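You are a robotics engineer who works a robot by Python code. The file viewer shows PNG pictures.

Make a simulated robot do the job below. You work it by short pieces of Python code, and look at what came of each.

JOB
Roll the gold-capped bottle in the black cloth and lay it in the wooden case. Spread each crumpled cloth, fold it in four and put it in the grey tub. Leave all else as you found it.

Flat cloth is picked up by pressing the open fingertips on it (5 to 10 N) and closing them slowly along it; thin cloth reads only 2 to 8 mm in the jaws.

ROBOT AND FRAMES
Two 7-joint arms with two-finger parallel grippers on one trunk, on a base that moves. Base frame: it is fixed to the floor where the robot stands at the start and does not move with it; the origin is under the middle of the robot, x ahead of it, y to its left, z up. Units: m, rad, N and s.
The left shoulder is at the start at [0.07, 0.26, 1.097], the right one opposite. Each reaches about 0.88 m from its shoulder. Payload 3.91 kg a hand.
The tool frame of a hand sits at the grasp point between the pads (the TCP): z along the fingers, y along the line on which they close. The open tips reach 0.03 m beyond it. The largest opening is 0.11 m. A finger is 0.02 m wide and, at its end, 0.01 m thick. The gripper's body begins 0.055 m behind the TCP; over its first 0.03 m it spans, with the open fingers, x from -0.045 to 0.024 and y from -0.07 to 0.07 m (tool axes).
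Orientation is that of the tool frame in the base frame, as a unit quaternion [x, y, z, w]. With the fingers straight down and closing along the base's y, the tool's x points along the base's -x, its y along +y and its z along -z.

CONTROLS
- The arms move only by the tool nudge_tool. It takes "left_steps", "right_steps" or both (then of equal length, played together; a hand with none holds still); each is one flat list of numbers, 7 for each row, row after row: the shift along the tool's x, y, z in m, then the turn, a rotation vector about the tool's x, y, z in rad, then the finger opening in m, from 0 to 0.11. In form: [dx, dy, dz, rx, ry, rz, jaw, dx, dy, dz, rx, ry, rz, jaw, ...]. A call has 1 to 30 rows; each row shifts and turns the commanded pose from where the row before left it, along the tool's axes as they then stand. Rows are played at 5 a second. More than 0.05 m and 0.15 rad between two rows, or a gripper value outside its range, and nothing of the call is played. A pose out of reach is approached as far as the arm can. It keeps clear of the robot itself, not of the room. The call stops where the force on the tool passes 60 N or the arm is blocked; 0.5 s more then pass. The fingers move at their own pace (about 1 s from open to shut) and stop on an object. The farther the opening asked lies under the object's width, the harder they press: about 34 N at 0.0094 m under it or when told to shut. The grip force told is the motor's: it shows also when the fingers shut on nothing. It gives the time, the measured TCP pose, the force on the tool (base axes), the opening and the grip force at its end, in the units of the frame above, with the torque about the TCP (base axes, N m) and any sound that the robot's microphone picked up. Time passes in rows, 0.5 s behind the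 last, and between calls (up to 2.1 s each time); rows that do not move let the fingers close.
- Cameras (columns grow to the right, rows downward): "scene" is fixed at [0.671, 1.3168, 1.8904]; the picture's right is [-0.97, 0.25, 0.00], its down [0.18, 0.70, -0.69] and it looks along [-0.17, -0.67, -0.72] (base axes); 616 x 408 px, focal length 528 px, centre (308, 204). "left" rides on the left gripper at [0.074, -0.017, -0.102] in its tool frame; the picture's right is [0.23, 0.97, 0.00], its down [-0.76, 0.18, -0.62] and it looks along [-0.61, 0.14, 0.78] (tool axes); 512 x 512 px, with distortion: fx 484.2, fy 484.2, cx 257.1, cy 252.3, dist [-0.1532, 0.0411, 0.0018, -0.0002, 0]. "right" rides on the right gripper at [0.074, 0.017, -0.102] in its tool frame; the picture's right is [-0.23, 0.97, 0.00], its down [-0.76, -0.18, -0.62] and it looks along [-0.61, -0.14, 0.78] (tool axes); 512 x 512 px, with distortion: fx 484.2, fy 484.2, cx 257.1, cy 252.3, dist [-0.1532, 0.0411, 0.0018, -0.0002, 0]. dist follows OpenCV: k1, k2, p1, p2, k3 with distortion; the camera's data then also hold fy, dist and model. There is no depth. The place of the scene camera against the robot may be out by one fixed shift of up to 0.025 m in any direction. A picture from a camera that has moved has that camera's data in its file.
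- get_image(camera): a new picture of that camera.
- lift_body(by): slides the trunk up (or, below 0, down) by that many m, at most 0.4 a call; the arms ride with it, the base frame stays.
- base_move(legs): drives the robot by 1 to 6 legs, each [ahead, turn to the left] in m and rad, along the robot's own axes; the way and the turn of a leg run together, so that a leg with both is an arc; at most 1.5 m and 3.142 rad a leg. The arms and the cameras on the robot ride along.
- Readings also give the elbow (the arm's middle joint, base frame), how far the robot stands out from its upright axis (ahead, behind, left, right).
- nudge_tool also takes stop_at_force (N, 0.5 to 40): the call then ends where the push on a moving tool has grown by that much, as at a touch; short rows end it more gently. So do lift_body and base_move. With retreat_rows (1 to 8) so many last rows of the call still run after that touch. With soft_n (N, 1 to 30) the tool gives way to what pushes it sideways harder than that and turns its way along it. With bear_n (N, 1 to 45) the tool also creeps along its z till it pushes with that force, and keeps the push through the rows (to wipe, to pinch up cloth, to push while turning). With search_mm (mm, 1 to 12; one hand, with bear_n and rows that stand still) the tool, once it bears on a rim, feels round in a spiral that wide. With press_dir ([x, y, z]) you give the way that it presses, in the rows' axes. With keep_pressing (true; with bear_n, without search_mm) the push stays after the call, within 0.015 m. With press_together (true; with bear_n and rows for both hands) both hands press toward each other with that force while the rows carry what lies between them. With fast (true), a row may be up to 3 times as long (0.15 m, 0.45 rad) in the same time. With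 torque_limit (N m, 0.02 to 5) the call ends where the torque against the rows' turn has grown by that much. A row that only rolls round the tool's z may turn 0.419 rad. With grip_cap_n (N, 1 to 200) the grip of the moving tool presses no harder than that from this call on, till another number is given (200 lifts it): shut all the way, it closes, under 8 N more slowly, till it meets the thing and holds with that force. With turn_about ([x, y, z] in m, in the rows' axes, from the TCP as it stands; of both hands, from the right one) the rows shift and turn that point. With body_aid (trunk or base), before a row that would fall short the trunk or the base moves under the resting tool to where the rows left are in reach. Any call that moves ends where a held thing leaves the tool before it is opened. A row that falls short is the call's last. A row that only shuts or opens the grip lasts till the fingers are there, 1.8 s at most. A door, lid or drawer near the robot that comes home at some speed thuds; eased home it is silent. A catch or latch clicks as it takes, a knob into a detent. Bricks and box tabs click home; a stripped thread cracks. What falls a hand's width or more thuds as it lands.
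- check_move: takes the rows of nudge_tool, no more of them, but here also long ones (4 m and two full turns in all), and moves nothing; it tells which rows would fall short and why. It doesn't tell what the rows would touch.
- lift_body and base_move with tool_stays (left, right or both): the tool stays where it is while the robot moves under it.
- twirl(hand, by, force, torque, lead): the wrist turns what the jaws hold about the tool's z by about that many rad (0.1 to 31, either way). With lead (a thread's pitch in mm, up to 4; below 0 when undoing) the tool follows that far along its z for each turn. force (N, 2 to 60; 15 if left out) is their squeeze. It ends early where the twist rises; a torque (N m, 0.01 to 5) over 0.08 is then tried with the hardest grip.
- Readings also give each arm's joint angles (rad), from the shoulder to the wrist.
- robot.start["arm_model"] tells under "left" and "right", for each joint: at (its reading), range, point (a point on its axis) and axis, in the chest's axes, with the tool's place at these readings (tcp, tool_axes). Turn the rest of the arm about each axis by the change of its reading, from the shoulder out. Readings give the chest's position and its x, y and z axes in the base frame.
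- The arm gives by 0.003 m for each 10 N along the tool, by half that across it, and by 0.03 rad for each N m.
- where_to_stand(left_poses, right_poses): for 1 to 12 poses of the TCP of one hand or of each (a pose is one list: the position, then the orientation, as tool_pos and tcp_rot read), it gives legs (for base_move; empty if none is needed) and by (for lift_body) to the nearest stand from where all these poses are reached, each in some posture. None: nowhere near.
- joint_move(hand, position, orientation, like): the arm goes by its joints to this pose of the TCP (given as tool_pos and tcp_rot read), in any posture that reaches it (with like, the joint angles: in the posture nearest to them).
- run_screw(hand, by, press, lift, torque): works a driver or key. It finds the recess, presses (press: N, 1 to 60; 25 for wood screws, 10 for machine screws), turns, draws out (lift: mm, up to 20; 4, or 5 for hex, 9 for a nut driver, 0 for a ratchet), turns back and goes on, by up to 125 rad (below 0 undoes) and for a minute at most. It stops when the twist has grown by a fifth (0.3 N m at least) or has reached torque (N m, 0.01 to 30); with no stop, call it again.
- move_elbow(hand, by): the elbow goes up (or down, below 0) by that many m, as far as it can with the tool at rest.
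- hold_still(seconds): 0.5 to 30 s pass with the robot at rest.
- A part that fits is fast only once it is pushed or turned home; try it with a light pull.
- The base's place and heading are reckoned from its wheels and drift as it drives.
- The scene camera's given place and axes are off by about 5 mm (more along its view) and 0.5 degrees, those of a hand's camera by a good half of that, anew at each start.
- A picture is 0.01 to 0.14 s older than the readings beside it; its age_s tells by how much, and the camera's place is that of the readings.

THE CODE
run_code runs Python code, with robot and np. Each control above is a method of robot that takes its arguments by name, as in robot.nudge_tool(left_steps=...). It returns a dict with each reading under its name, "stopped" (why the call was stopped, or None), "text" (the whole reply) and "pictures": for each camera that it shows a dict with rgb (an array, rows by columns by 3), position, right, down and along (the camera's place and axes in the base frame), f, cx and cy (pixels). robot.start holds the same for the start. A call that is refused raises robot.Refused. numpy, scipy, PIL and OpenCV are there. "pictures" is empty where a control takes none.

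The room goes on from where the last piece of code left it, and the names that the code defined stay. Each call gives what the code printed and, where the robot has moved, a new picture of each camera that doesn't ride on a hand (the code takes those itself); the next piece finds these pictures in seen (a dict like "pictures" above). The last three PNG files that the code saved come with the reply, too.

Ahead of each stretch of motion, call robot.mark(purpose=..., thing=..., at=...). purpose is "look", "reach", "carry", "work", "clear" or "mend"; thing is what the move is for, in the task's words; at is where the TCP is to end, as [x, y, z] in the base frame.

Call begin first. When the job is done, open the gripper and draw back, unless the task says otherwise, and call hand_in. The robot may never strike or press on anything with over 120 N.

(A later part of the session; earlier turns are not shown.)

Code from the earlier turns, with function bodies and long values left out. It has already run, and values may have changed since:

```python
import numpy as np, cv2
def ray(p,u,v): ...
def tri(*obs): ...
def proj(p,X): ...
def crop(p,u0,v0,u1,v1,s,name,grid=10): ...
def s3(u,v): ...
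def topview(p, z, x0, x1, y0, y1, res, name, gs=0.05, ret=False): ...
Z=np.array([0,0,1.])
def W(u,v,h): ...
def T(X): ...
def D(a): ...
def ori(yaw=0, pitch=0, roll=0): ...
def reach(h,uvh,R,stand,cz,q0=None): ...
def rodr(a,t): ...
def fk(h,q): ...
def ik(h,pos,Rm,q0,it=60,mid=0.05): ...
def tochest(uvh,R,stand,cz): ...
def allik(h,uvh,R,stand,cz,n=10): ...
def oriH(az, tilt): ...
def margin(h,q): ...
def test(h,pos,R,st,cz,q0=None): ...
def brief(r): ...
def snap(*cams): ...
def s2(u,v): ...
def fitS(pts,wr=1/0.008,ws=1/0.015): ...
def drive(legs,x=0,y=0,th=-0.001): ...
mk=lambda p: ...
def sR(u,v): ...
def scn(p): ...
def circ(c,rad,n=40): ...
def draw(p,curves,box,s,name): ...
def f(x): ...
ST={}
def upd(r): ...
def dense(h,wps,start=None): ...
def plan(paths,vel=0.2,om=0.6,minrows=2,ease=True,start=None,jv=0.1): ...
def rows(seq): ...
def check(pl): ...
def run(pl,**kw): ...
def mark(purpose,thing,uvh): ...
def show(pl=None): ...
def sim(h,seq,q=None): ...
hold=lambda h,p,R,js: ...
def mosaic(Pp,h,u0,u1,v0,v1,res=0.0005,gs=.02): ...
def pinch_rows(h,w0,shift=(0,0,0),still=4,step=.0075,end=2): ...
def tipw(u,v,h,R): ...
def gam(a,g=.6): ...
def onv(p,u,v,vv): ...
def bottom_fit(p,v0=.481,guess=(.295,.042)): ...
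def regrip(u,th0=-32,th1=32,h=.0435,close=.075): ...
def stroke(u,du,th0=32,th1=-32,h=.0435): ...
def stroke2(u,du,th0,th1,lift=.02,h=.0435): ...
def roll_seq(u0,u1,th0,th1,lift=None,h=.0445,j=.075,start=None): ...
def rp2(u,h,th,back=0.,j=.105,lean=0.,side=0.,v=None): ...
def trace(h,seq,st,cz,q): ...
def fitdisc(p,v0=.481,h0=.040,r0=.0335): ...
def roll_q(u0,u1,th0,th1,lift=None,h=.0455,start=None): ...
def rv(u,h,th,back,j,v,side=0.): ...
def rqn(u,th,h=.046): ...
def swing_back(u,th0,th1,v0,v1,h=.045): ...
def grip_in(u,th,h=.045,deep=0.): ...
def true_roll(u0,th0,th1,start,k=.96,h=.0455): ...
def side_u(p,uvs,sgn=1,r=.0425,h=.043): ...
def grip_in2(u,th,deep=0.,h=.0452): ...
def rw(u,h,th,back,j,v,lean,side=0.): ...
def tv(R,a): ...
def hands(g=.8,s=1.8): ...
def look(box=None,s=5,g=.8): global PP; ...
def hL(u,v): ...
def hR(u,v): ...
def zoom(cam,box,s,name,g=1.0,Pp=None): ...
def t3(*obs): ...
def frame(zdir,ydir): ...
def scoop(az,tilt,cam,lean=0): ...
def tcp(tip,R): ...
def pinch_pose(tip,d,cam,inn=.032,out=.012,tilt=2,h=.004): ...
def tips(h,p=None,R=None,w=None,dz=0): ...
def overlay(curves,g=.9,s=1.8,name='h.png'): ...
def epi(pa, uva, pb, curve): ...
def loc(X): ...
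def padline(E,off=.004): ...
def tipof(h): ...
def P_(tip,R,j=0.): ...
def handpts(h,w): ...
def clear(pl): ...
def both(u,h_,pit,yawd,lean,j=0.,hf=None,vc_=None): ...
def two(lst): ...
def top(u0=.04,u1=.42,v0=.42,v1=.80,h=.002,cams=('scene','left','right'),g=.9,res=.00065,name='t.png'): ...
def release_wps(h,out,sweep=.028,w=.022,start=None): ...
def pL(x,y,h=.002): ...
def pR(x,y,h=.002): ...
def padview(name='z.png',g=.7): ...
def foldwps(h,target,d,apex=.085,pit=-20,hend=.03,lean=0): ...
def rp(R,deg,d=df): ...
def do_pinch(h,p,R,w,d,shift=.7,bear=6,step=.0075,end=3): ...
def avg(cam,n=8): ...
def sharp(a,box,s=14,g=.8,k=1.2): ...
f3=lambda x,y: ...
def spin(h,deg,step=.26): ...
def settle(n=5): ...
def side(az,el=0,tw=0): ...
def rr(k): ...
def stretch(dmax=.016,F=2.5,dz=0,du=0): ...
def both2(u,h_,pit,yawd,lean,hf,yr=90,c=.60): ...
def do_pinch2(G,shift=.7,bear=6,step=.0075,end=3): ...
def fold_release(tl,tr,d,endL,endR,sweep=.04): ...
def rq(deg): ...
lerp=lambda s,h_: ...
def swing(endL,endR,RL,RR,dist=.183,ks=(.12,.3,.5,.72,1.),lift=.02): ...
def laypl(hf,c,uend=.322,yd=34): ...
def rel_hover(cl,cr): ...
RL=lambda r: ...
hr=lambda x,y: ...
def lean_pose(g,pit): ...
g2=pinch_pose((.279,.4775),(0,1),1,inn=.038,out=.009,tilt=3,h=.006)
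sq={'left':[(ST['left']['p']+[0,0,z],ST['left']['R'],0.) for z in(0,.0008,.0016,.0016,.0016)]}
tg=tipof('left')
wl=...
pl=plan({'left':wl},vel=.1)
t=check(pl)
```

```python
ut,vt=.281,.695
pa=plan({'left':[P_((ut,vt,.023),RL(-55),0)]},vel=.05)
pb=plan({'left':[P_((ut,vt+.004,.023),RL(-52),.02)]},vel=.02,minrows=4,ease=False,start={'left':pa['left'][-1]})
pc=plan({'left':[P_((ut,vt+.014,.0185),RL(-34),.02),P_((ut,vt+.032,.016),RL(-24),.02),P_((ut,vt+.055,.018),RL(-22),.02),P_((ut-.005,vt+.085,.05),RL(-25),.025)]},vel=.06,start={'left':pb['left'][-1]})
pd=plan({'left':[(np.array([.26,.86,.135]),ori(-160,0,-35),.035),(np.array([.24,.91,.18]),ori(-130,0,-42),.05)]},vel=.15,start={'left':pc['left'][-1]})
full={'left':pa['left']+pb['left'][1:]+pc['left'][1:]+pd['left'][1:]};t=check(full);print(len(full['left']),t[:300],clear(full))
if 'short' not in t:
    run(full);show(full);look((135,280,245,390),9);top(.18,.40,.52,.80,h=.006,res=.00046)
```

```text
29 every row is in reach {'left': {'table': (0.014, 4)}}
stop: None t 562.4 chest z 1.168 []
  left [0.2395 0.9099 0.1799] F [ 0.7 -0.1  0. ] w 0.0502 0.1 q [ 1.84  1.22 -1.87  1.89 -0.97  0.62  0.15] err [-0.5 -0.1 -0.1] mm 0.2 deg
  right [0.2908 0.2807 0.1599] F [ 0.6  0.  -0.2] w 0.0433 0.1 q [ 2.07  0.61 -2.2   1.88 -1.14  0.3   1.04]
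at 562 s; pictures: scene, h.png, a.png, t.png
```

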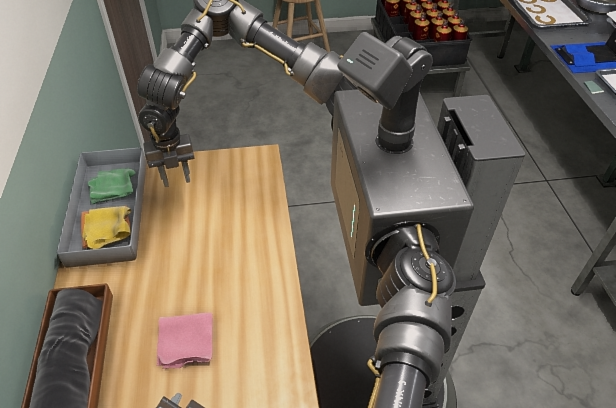

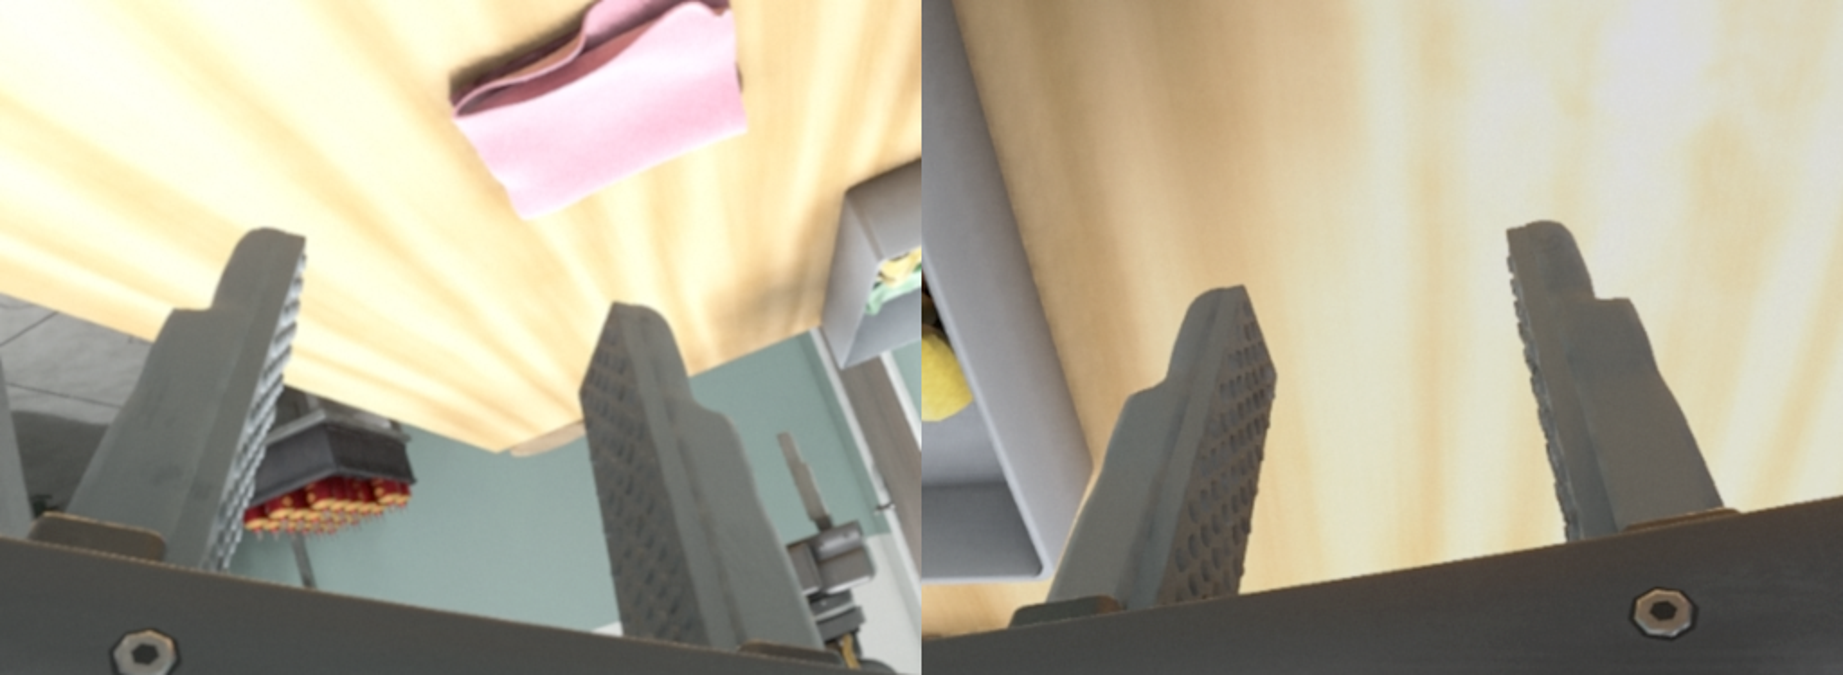

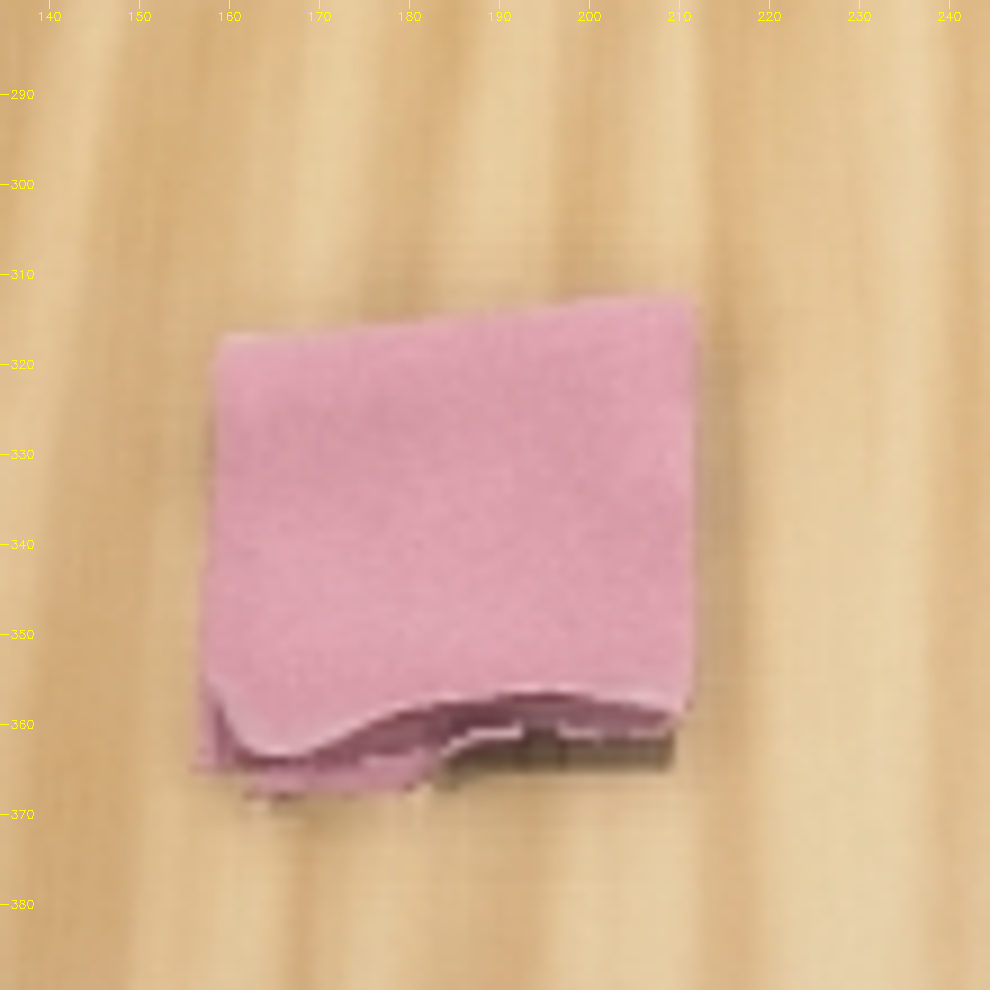

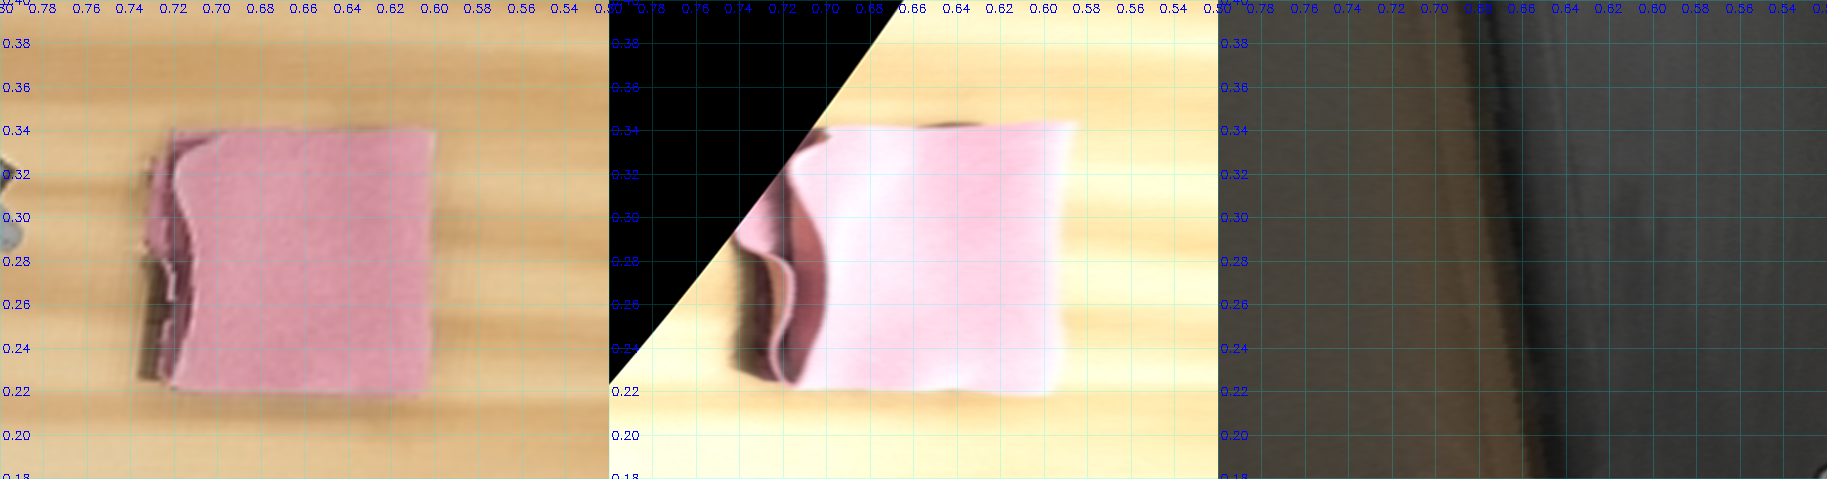

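```python
g3=pinch_pose((.2205,.668),(1,0),1,inn=.047,out=.008,tilt=5,h=.008)
wps=[(np.array([.265,.46,.15]),ori(95,2,2),.05),(g3[0]+[0,-.003,.06],g3[1],g3[2])]
print(check(plan({'right':wps+[(g3[0],g3[1],g3[2]),(g3[0]+[.02,0,-.003],g3[1],0.),(g3[0]+[.04,-.005,.07],ori(90,8,0),0.)]},vel=.2))[:300])
pl=plan({'right':wps},vel=.18);t=check(pl);print(len(pl['right']),t[:300],clear(pl))
if 'short' not in t:
    mark('reach','folded pink cloth',g3[0]);run(pl);show(pl);look();top(.18,.40,.52,.80,h=.006,res=.00046)
    overlay(tips('right',g3[0],g3[1],g3[2]),g=1.2)
```

```text
every row is in reach
13 every row is in reach {'right': {}}
stop: None t 565.3 chest z 1.1672 []
  left [0.2396 0.9097 0.1797] F [ 0.6 -0.2  0.1] w 0.0502 0.1 q [ 1.87  1.22 -1.9   1.89 -0.96  0.63  0.16] 
  right [0.2355 0.6647 0.0968] F [0.2 0.1 0. ] w 0.0542 0.1 q [ 1.85 -0.3  -1.98  1.52 -1.12  0.21  1.82] err [-1.8 -0.3 -1.1] mm 0.5 deg
at 565 s; pictures: scene, t.png, h.png
```

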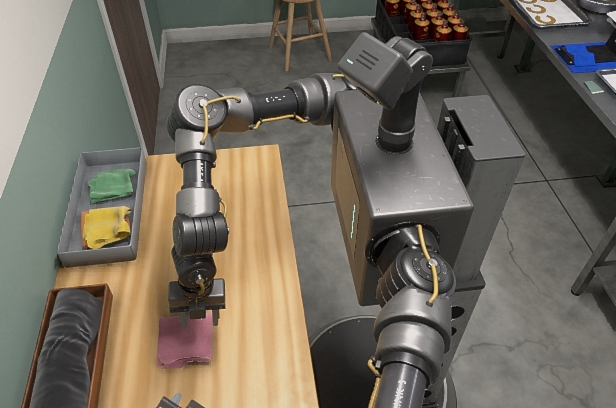

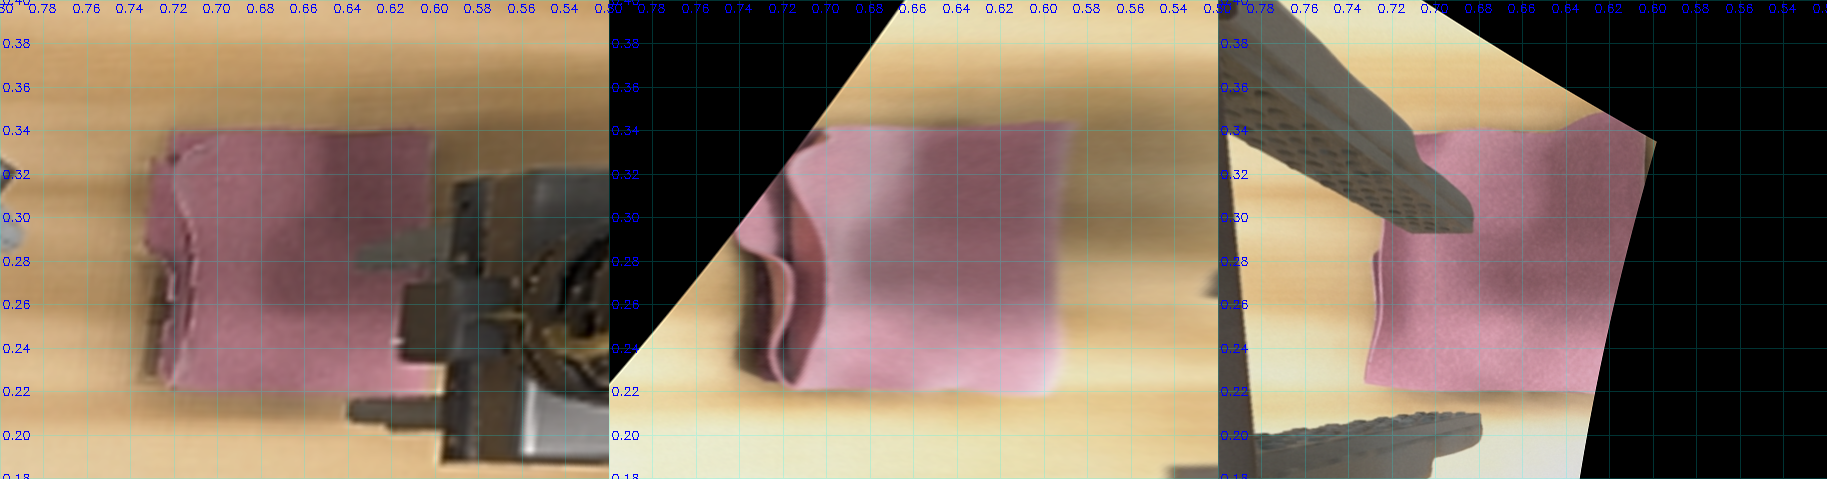

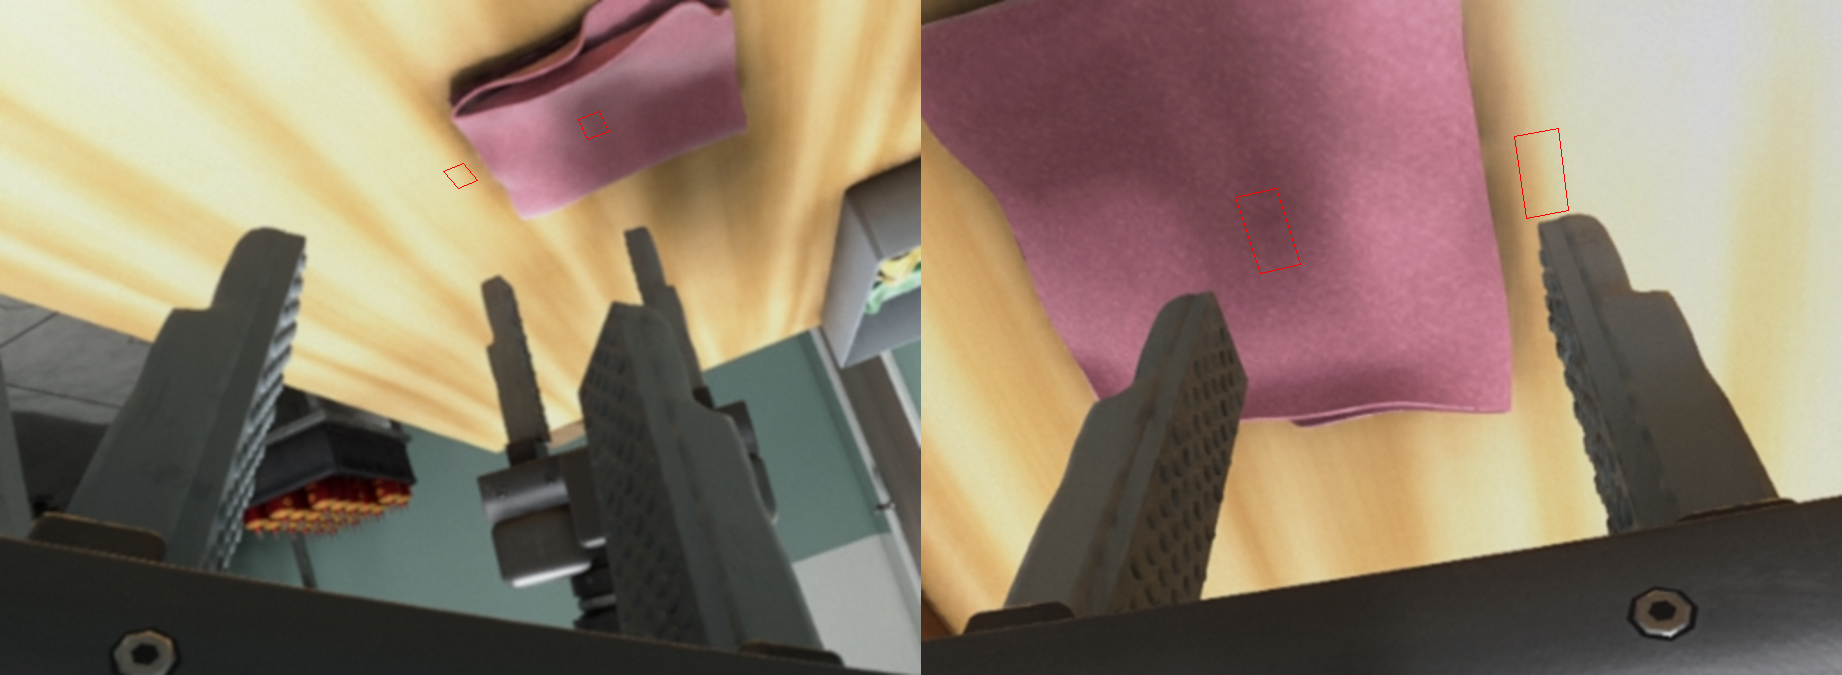

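```python
g3=pinch_pose((.2205,.668),(1,0),1,inn=.049,out=.007,tilt=5,h=.008)
do_pinch('right',*g3,end=5)
if ST['r']['right_grasp_force']<12:
    sq={'right':[(ST['right']['p']+[0,0,z],ST['right']['R'],0.) for z in(0,.0008,.0016,.0022,.0022,.0022)]};run(sq);show()
look((135,280,245,390),9)
```

```text
stop: None t 570.0 chest z 1.1672 []
  left [0.2391 0.9095 0.18  ] F [0.4 0.1 0.1] w 0.0502 0.0 q [ 1.87  1.22 -1.9   1.89 -0.96  0.63  0.16] 
  right [0.2591 0.668  0.0386] F [ 1.6 -0.6  7.6] w 0.003 33.8 q [ 1.72 -0.33 -2.07  1.37 -1.07  0.15  1.73] err [ 0.5 -0.1 -0.6] mm 0.3 deg
[-0.76, -0.53, 10.25]
at 570 s; pictures: scene, h.png, a.png
```

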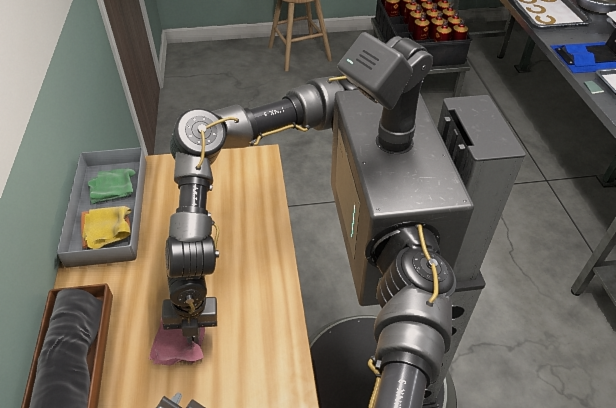

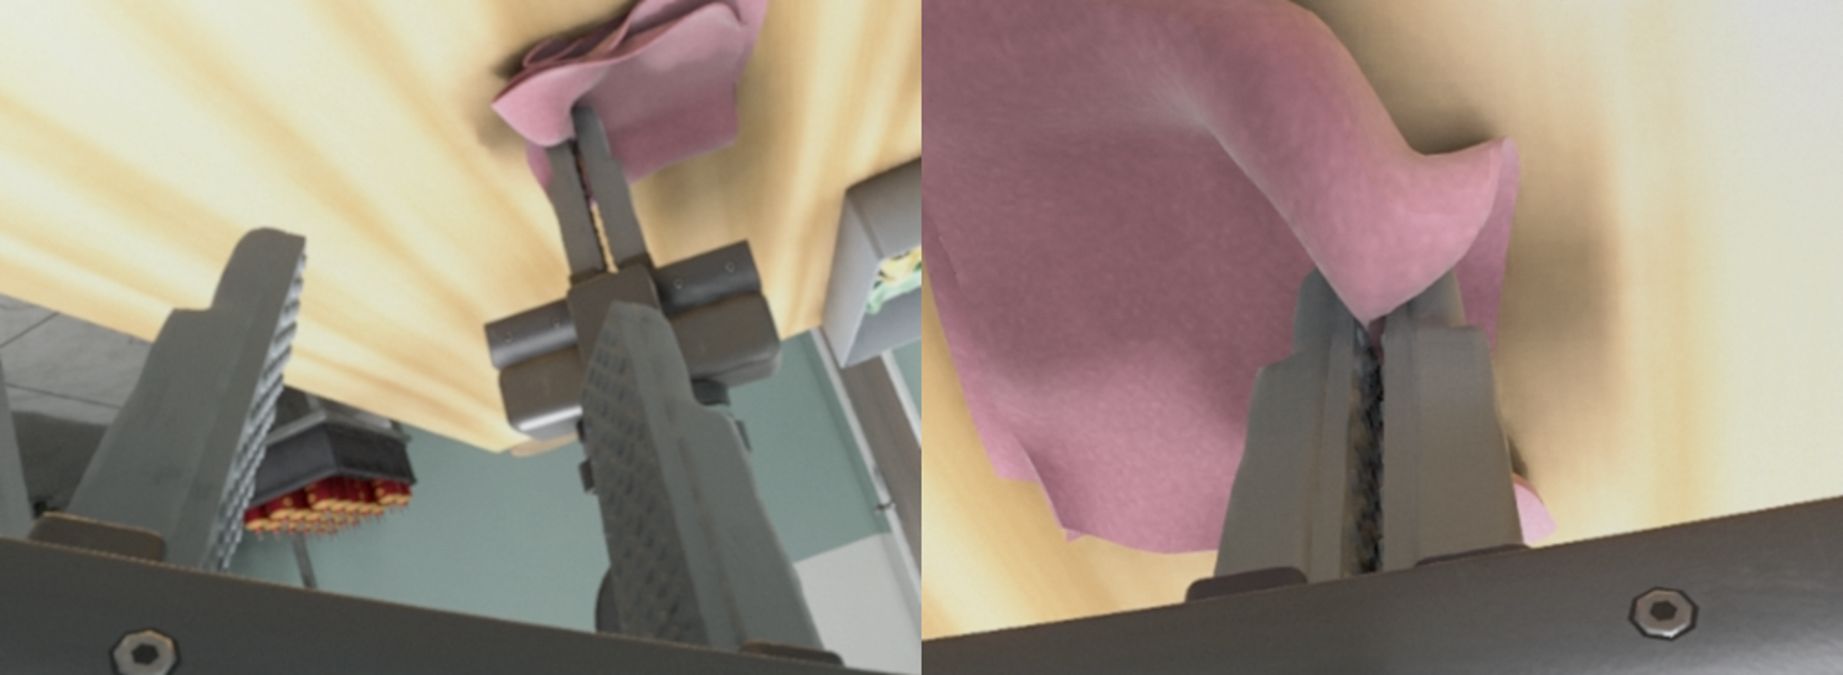

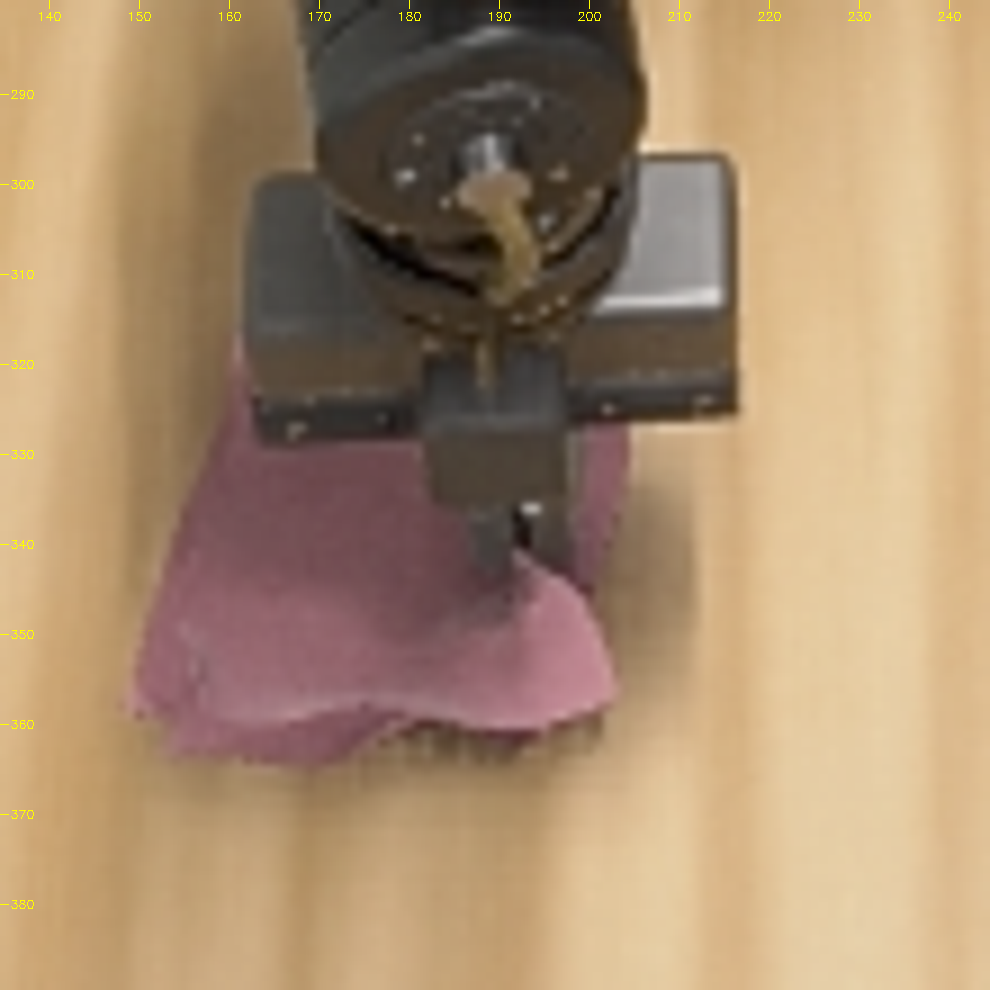

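```python
tg=tipof('right');Rg=ST['right']['R']
mark('mend','folded pink cloth',(.26,.665,.075))
pa=plan({'right':[P_(tg+[-.004,0,.006],Rg,.022)]},vel=.02,minrows=3,ease=False)
R8=pinch_pose((.24,.668),(1,0),1,tilt=8)[1]
pb=plan({'right':[P_(tg+[-.004,0,.022],R8,.04),P_((.262,.666,.05),R8,.056)]},vel=.07,start={'right':pa['right'][-1]})
full={'right':pa['right']+pb['right'][1:]};run(full);show(full);look((135,280,245,390),9);top(.18,.40,.52,.80,h=.006,res=.00046)
```

```text
stop: None t 571.9 chest z 1.1672 []
  left [0.2395 0.9098 0.1798] F [ 0.5 -0.2  0.2] w 0.0502 0.0 q [ 1.87  1.22 -1.9   1.89 -0.96  0.63  0.16] 
  right [0.258  0.6661 0.0763] F [ 0.6  0.1 -0.3] w 0.0554 0.0 q [ 1.8  -0.31 -2.01  1.44 -1.12  0.15  1.76] err [ 0.2  0.1 -3.4] mm 0.6 deg
at 572 s; pictures: scene, h.png, a.png, t.png
```

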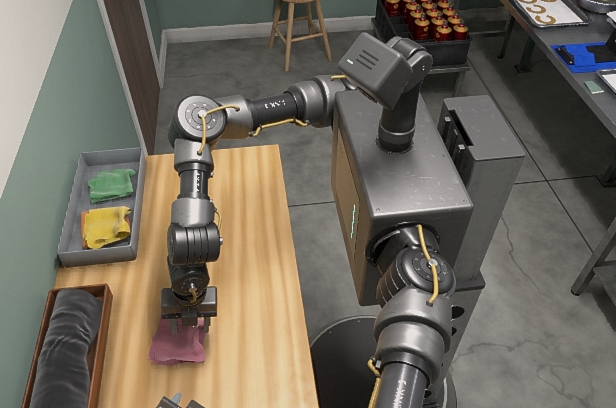

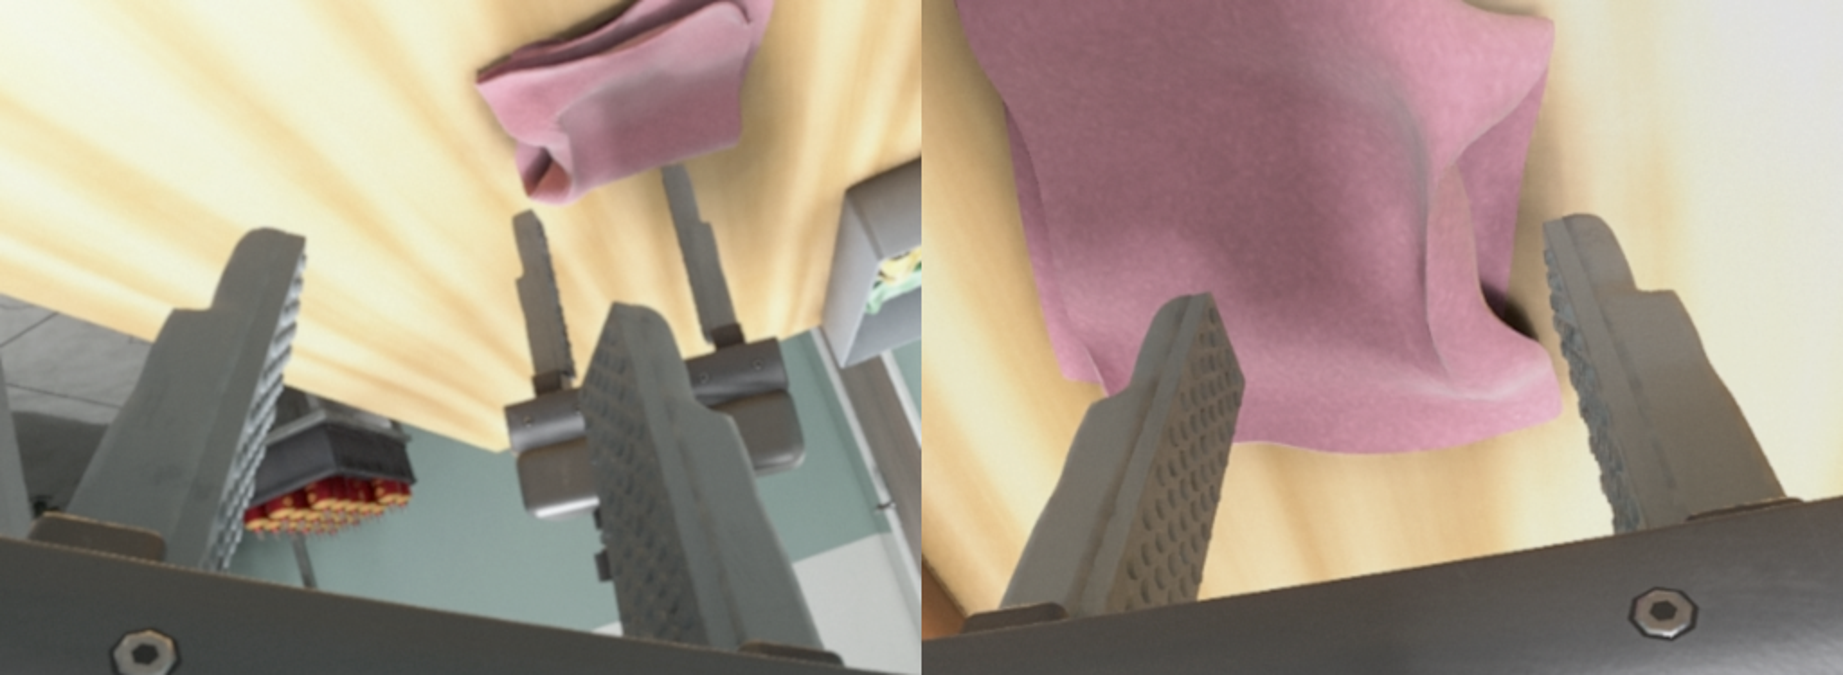

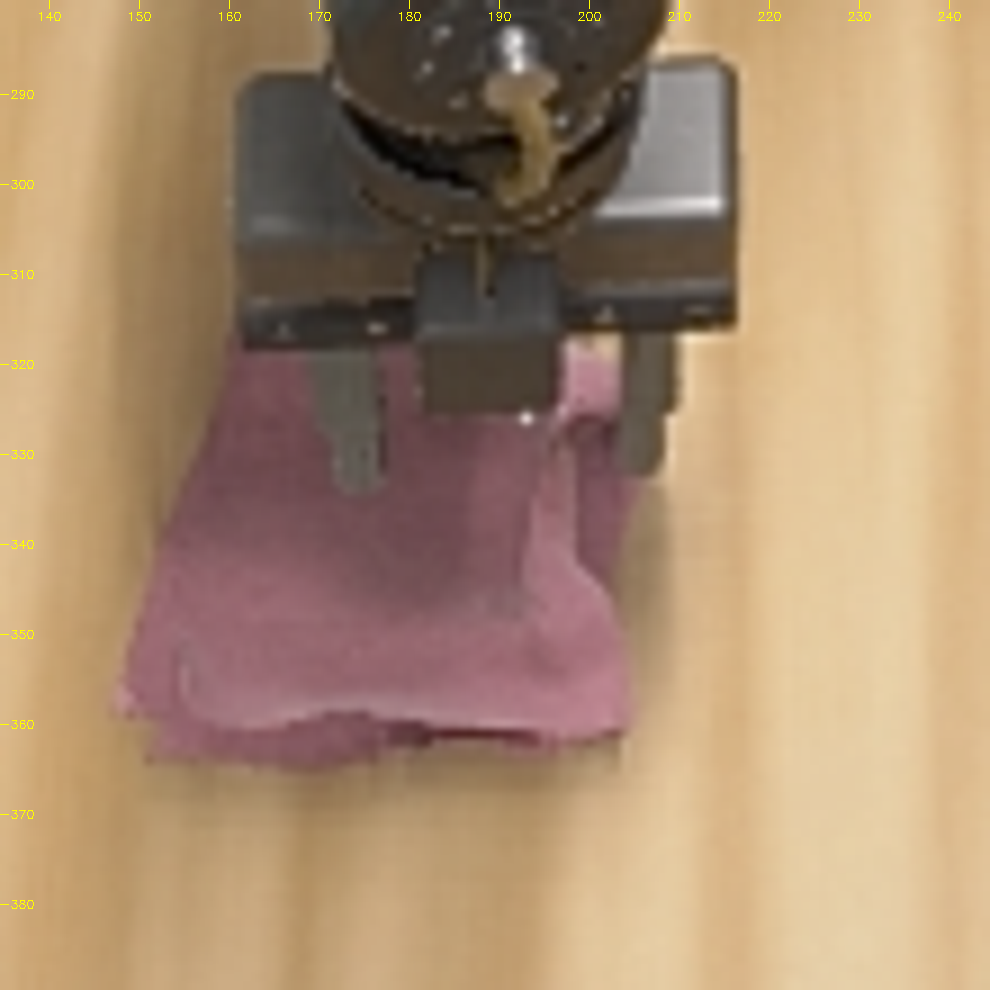

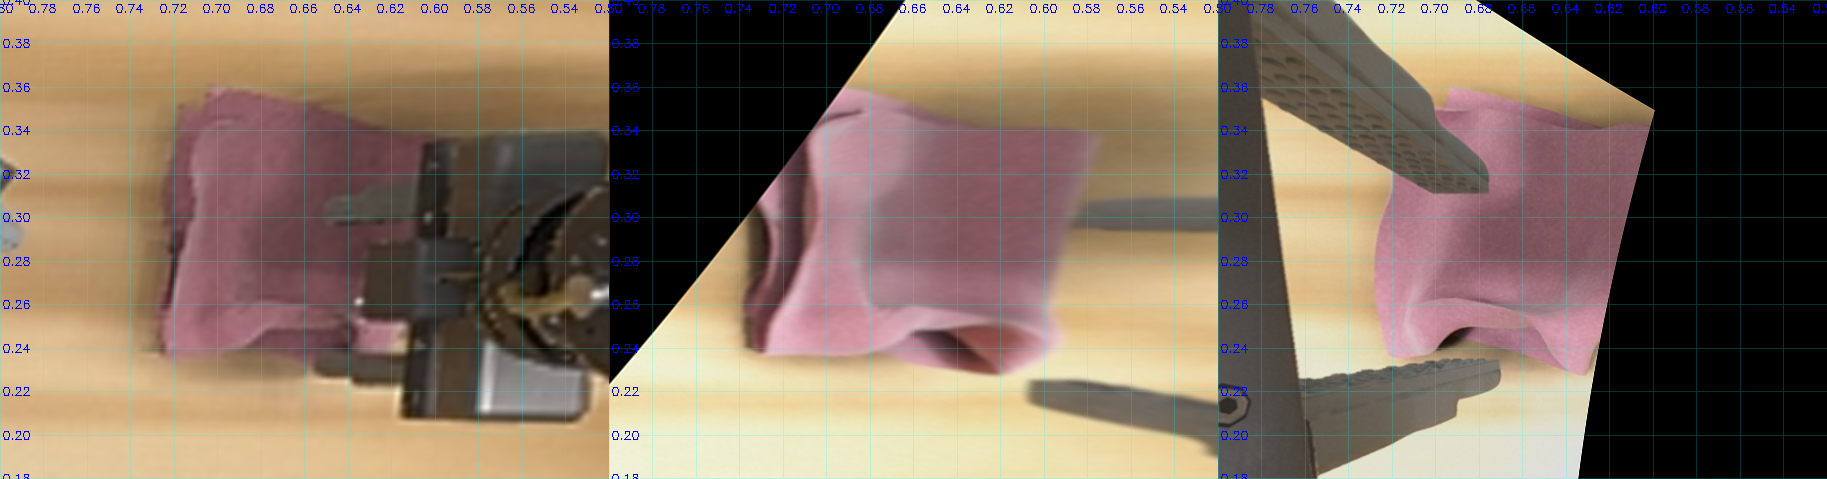

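```python
print(pR(1530,130,.004),pR(1510,270,.004))
az=-12;dP=np.array([np.cos(np.radians(az)),np.sin(np.radians(az)),0])
e0=np.array([.2385,.664])
g3=pinch_pose(e0,dP,1,inn=.049,out=.007,tilt=6.5,h=.008)
pl=plan({'right':[(g3[0]+[0,0,.012],g3[1],g3[2]),(g3[0]+[0,0,.0],g3[1],g3[2])]},vel=.07);t=check(pl);print(t[:200])
if 'short' not in t:
    run(pl);tq0=np.array(ST['r']['right_torque']);f0=np.array(ST['r']['right_force']);print('free',f0,tq0)
    sq={'right':[(ST['right']['p'],ST['right']['R'],g3[2])]*6};run(sq,bear_n=8);show()
    tq=np.array(ST['r']['right_torque']);f=np.array(ST['r']['right_mean force']);print(f,tq,tipof('right'))
    look((135,280,245,390),9)
```

```text
[0.23459914 0.65181049 0.004     ] [0.24304053 0.68211939 0.004     ]
every row is in reach
free [ 0.4 -0.1 -0.1] [ 0.    0.06 -0.01]
stop: None t 574.3 chest z 1.1673 []
  left [0.239  0.9099 0.1798] F [ 0.5 -0.1  0. ] w 0.0502 0.1 q [ 1.87  1.22 -1.9   1.89 -0.96  0.63  0.16] 
  right [0.2555 0.6605 0.0339] F [0.6 1.8 7.8] w 0.0554 0.1 q [ 1.69 -0.31 -2.03  1.38 -1.14  0.1   1.92] 
[0.16 0.92 4.89] [ 0.01  0.32 -0.04] [0.25849709 0.65993626 0.00405859]
at 574 s; pictures: scene, h.png, a.png
```

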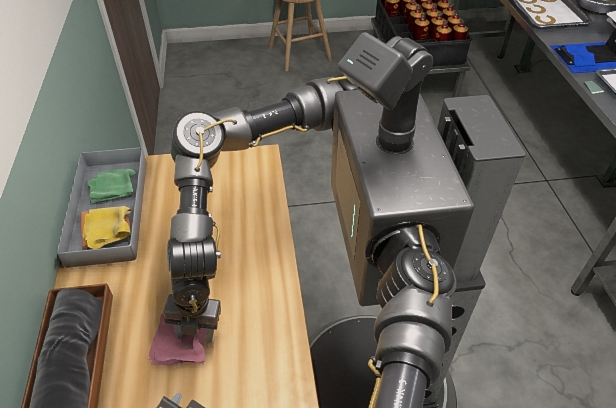

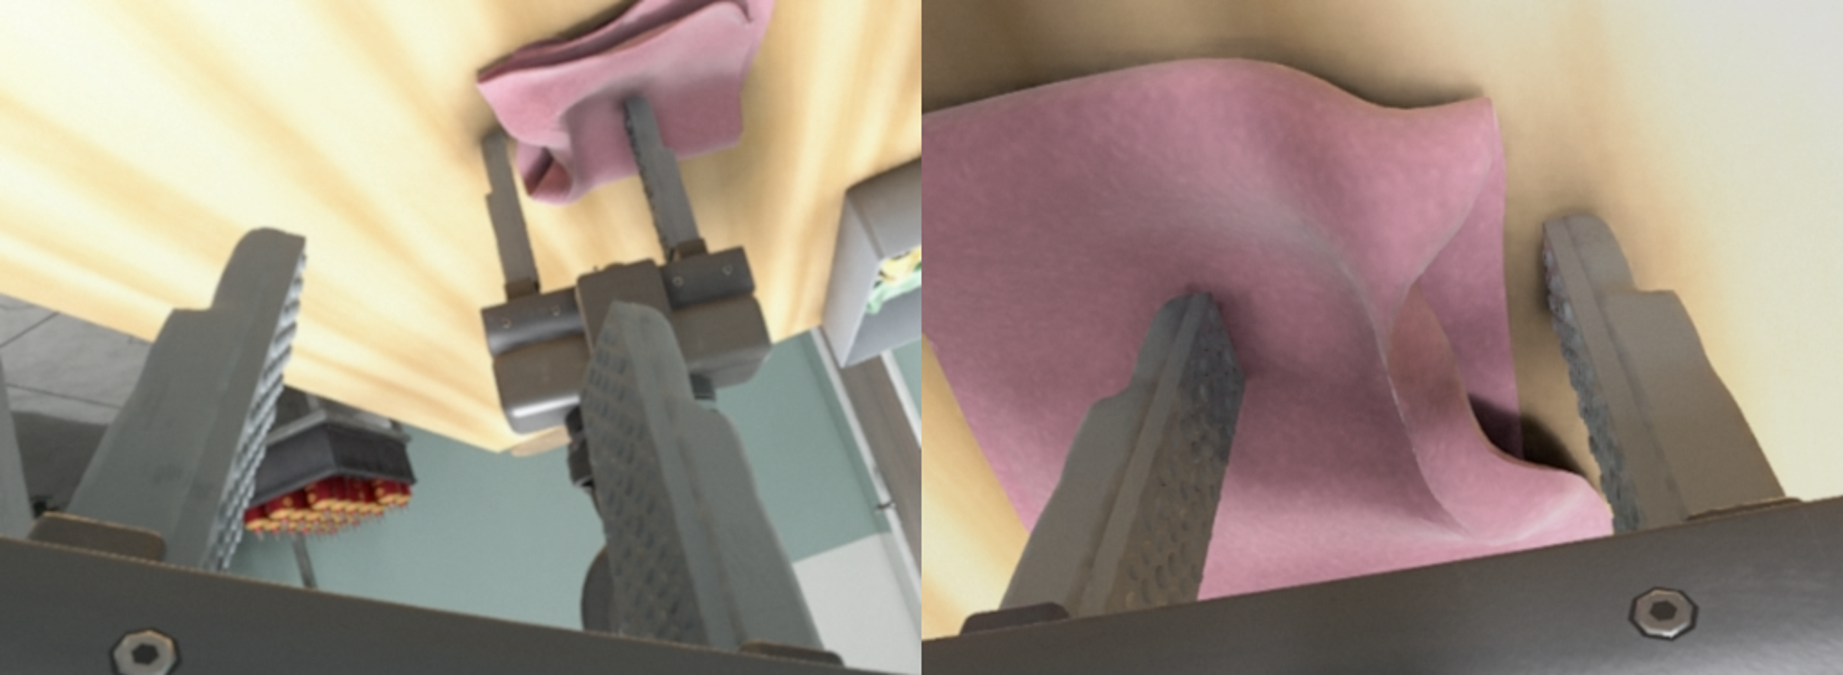

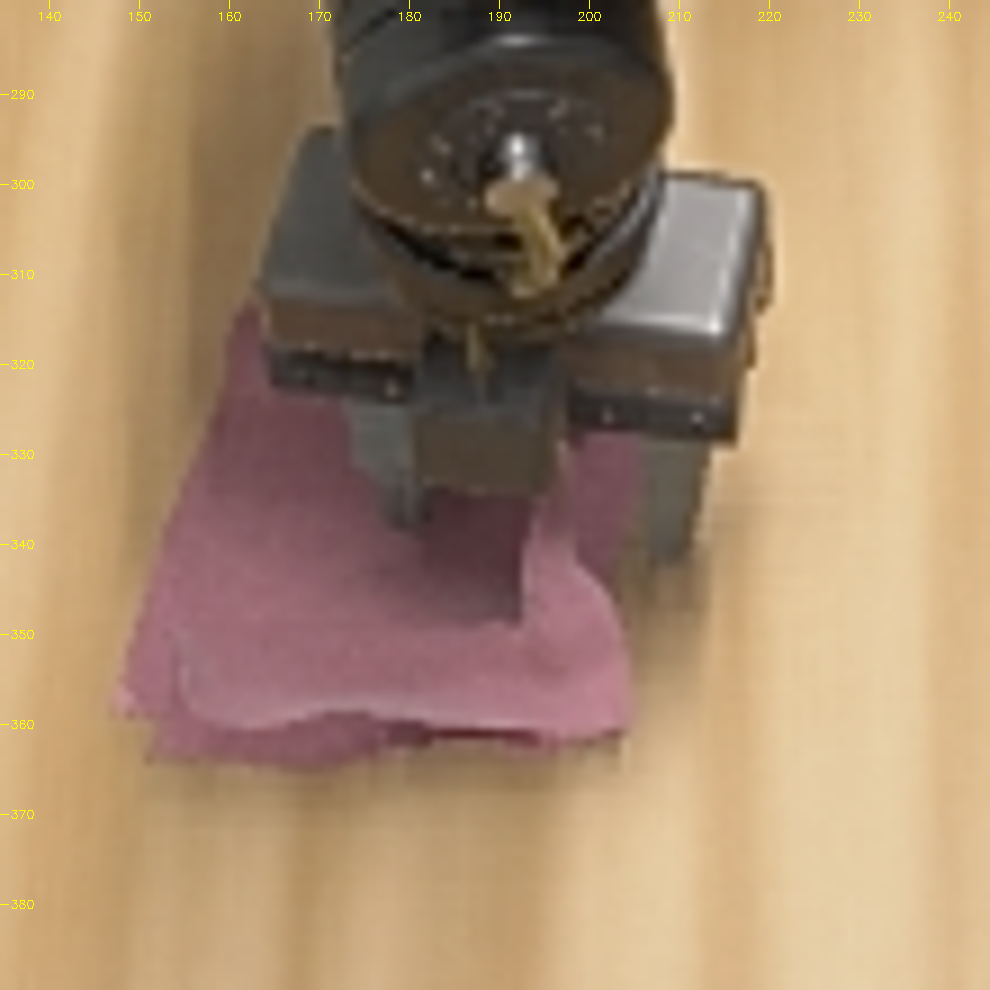

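```python
def share():
    tq=np.array(ST['r']['right_torque'])-tq0;f=np.array(ST['r']['right_force'])-f0;dd=D(dP);ax=np.cross(Z,dd)
    r=-(tq@ax+.03*(f@dd))/f[2];print('F',f.round(2),'load centre along d',round(r,4),'tip',tipof('right').round(4),'tilt',np.degrees(np.arcsin(tv(ST['right']['R'],[0,0,1])@dP)).round(2))
share()
tp=tipof('right');R0_=ST['right']['R'];sq=[(ST['right']['p'],R0_,g3[2])]
for k in(.5,1,1,1,1):
    R=rp(R0_,-2.5*k,dP[:2]);sq.append(P_(tp+[0,0,-.0013*k],R,g3[2]))
run({'right':sq},bear_n=8);share()
```

```text
F [0.2 1.9 7.9] load centre along d -0.03 tip [0.2585 0.6599 0.0041] tilt 5.89
F [0.  1.4 7.7] load centre along d -0.0311 tip [0.2587 0.6599 0.0025] tilt 3.6
at 576 s; pictures: scene
```

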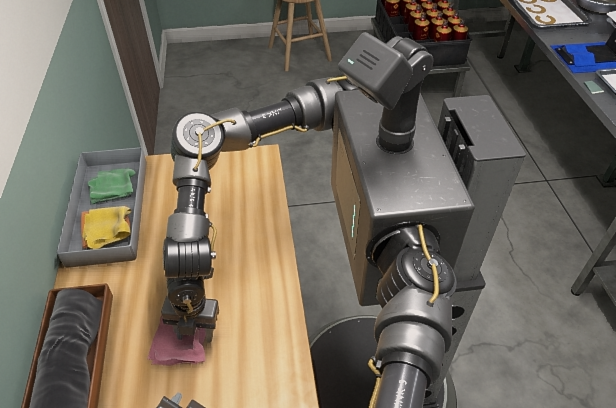

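```python
tp=tipof('right');R0_=ST['right']['R'];sq=[(ST['right']['p'],R0_,g3[2])]
for k in(.5,1,1,1,1):
    R=rp(R0_,-1.6*k,dP[:2]);sq.append(P_(tp+[0,0,-.0008*k],R,g3[2]))
run({'right':sq},bear_n=8);share();look()
```

```text
F [-0.8 -0.6  8.1] load centre along d 0.0127 tip [0.259  0.6598 0.0019] tilt 2.7
at 577 s; pictures: scene, h.png
```

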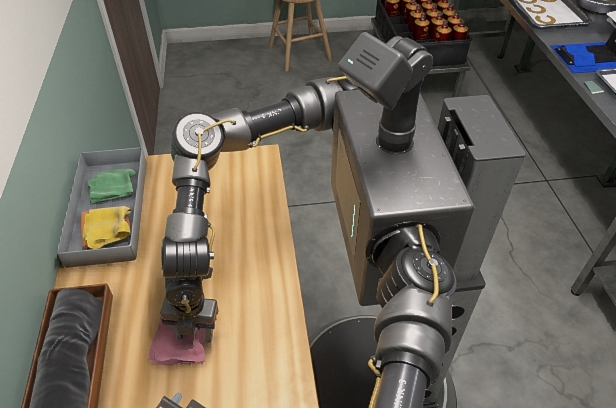

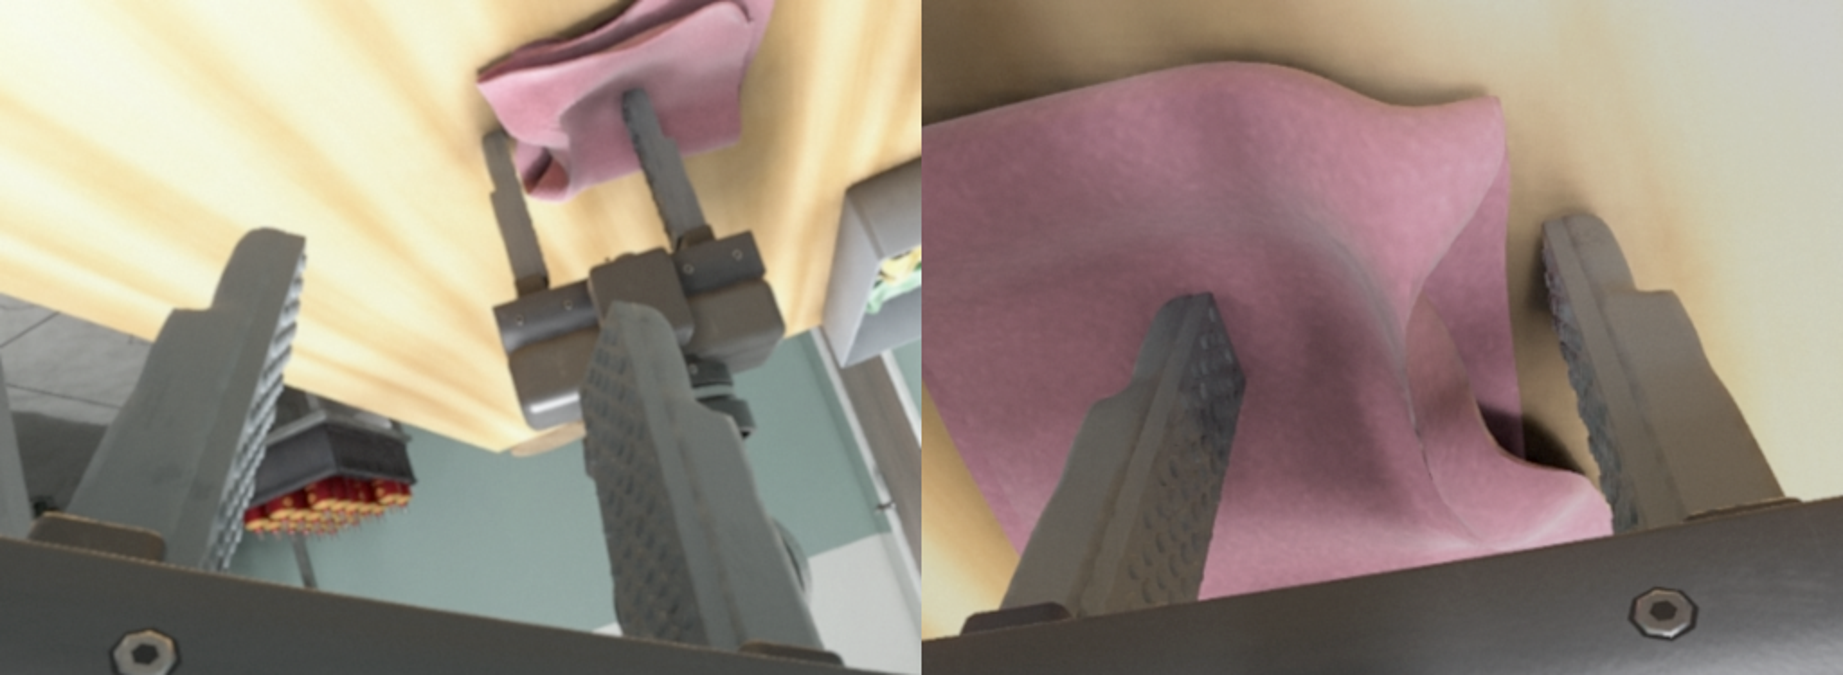

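```python
tp=tipof('right');R0_=ST['right']['R'];w0=.056;sq=[(ST['right']['p'],R0_,w0)]
ws=np.linspace(w0,0,10)[1:]
for w in ws:
    th=np.degrees(np.arcsin(.003/(max(w,.011)+.01)))-2.62
    sq.append(P_(tp+dP*(w0-w)/2*.97+[0,0,.0005*(w0-w)/w0],rp(R0_,max(0,th*.9),dP[:2]),w))
sq+=[sq[-1]]*3
run({'right':sq},bear_n=8);show();share()
if ST['r']['right_grasp_force']<12:
    s2={'right':[(ST['right']['p']+[0,0,z],ST['right']['R'],0.) for z in(0,.001,.002,.0028,.0028,.0028)]};run(s2);show()
look((135,280,245,390),9)
```

```text
stop: None t 579.3 chest z 1.1673 []
  left [0.2388 0.9098 0.1802] F [ 0.7  0.  -0.2] w 0.0502 0.0 q [ 1.87  1.22 -1.9   1.89 -0.96  0.63  0.16] 
  right [0.2809 0.6551 0.0323] F [-1.6  0.9  7.2] w 0.008 7.2 q [ 1.68 -0.32 -2.05  1.29 -1.13  0.12  1.85] 
F [-2.   1.   7.3] load centre along d 0.01 tip [0.2846 0.6543 0.0026] tilt 7.41
stop: None t 580.4 chest z 1.1672 []
  left [0.2392 0.9098 0.18  ] F [ 0.7 -0.3 -0.2] w 0.0502 0.0 q [ 1.87  1.22 -1.9   1.89 -0.96  0.63  0.16] 
  right [0.2819 0.6551 0.0326] F [-0.5  0.9  3. ] w 0.0078 6.2 q [ 1.68 -0.32 -2.05  1.29 -1.13  0.12  1.84]
at 580 s; pictures: scene, h.png, a.png
```

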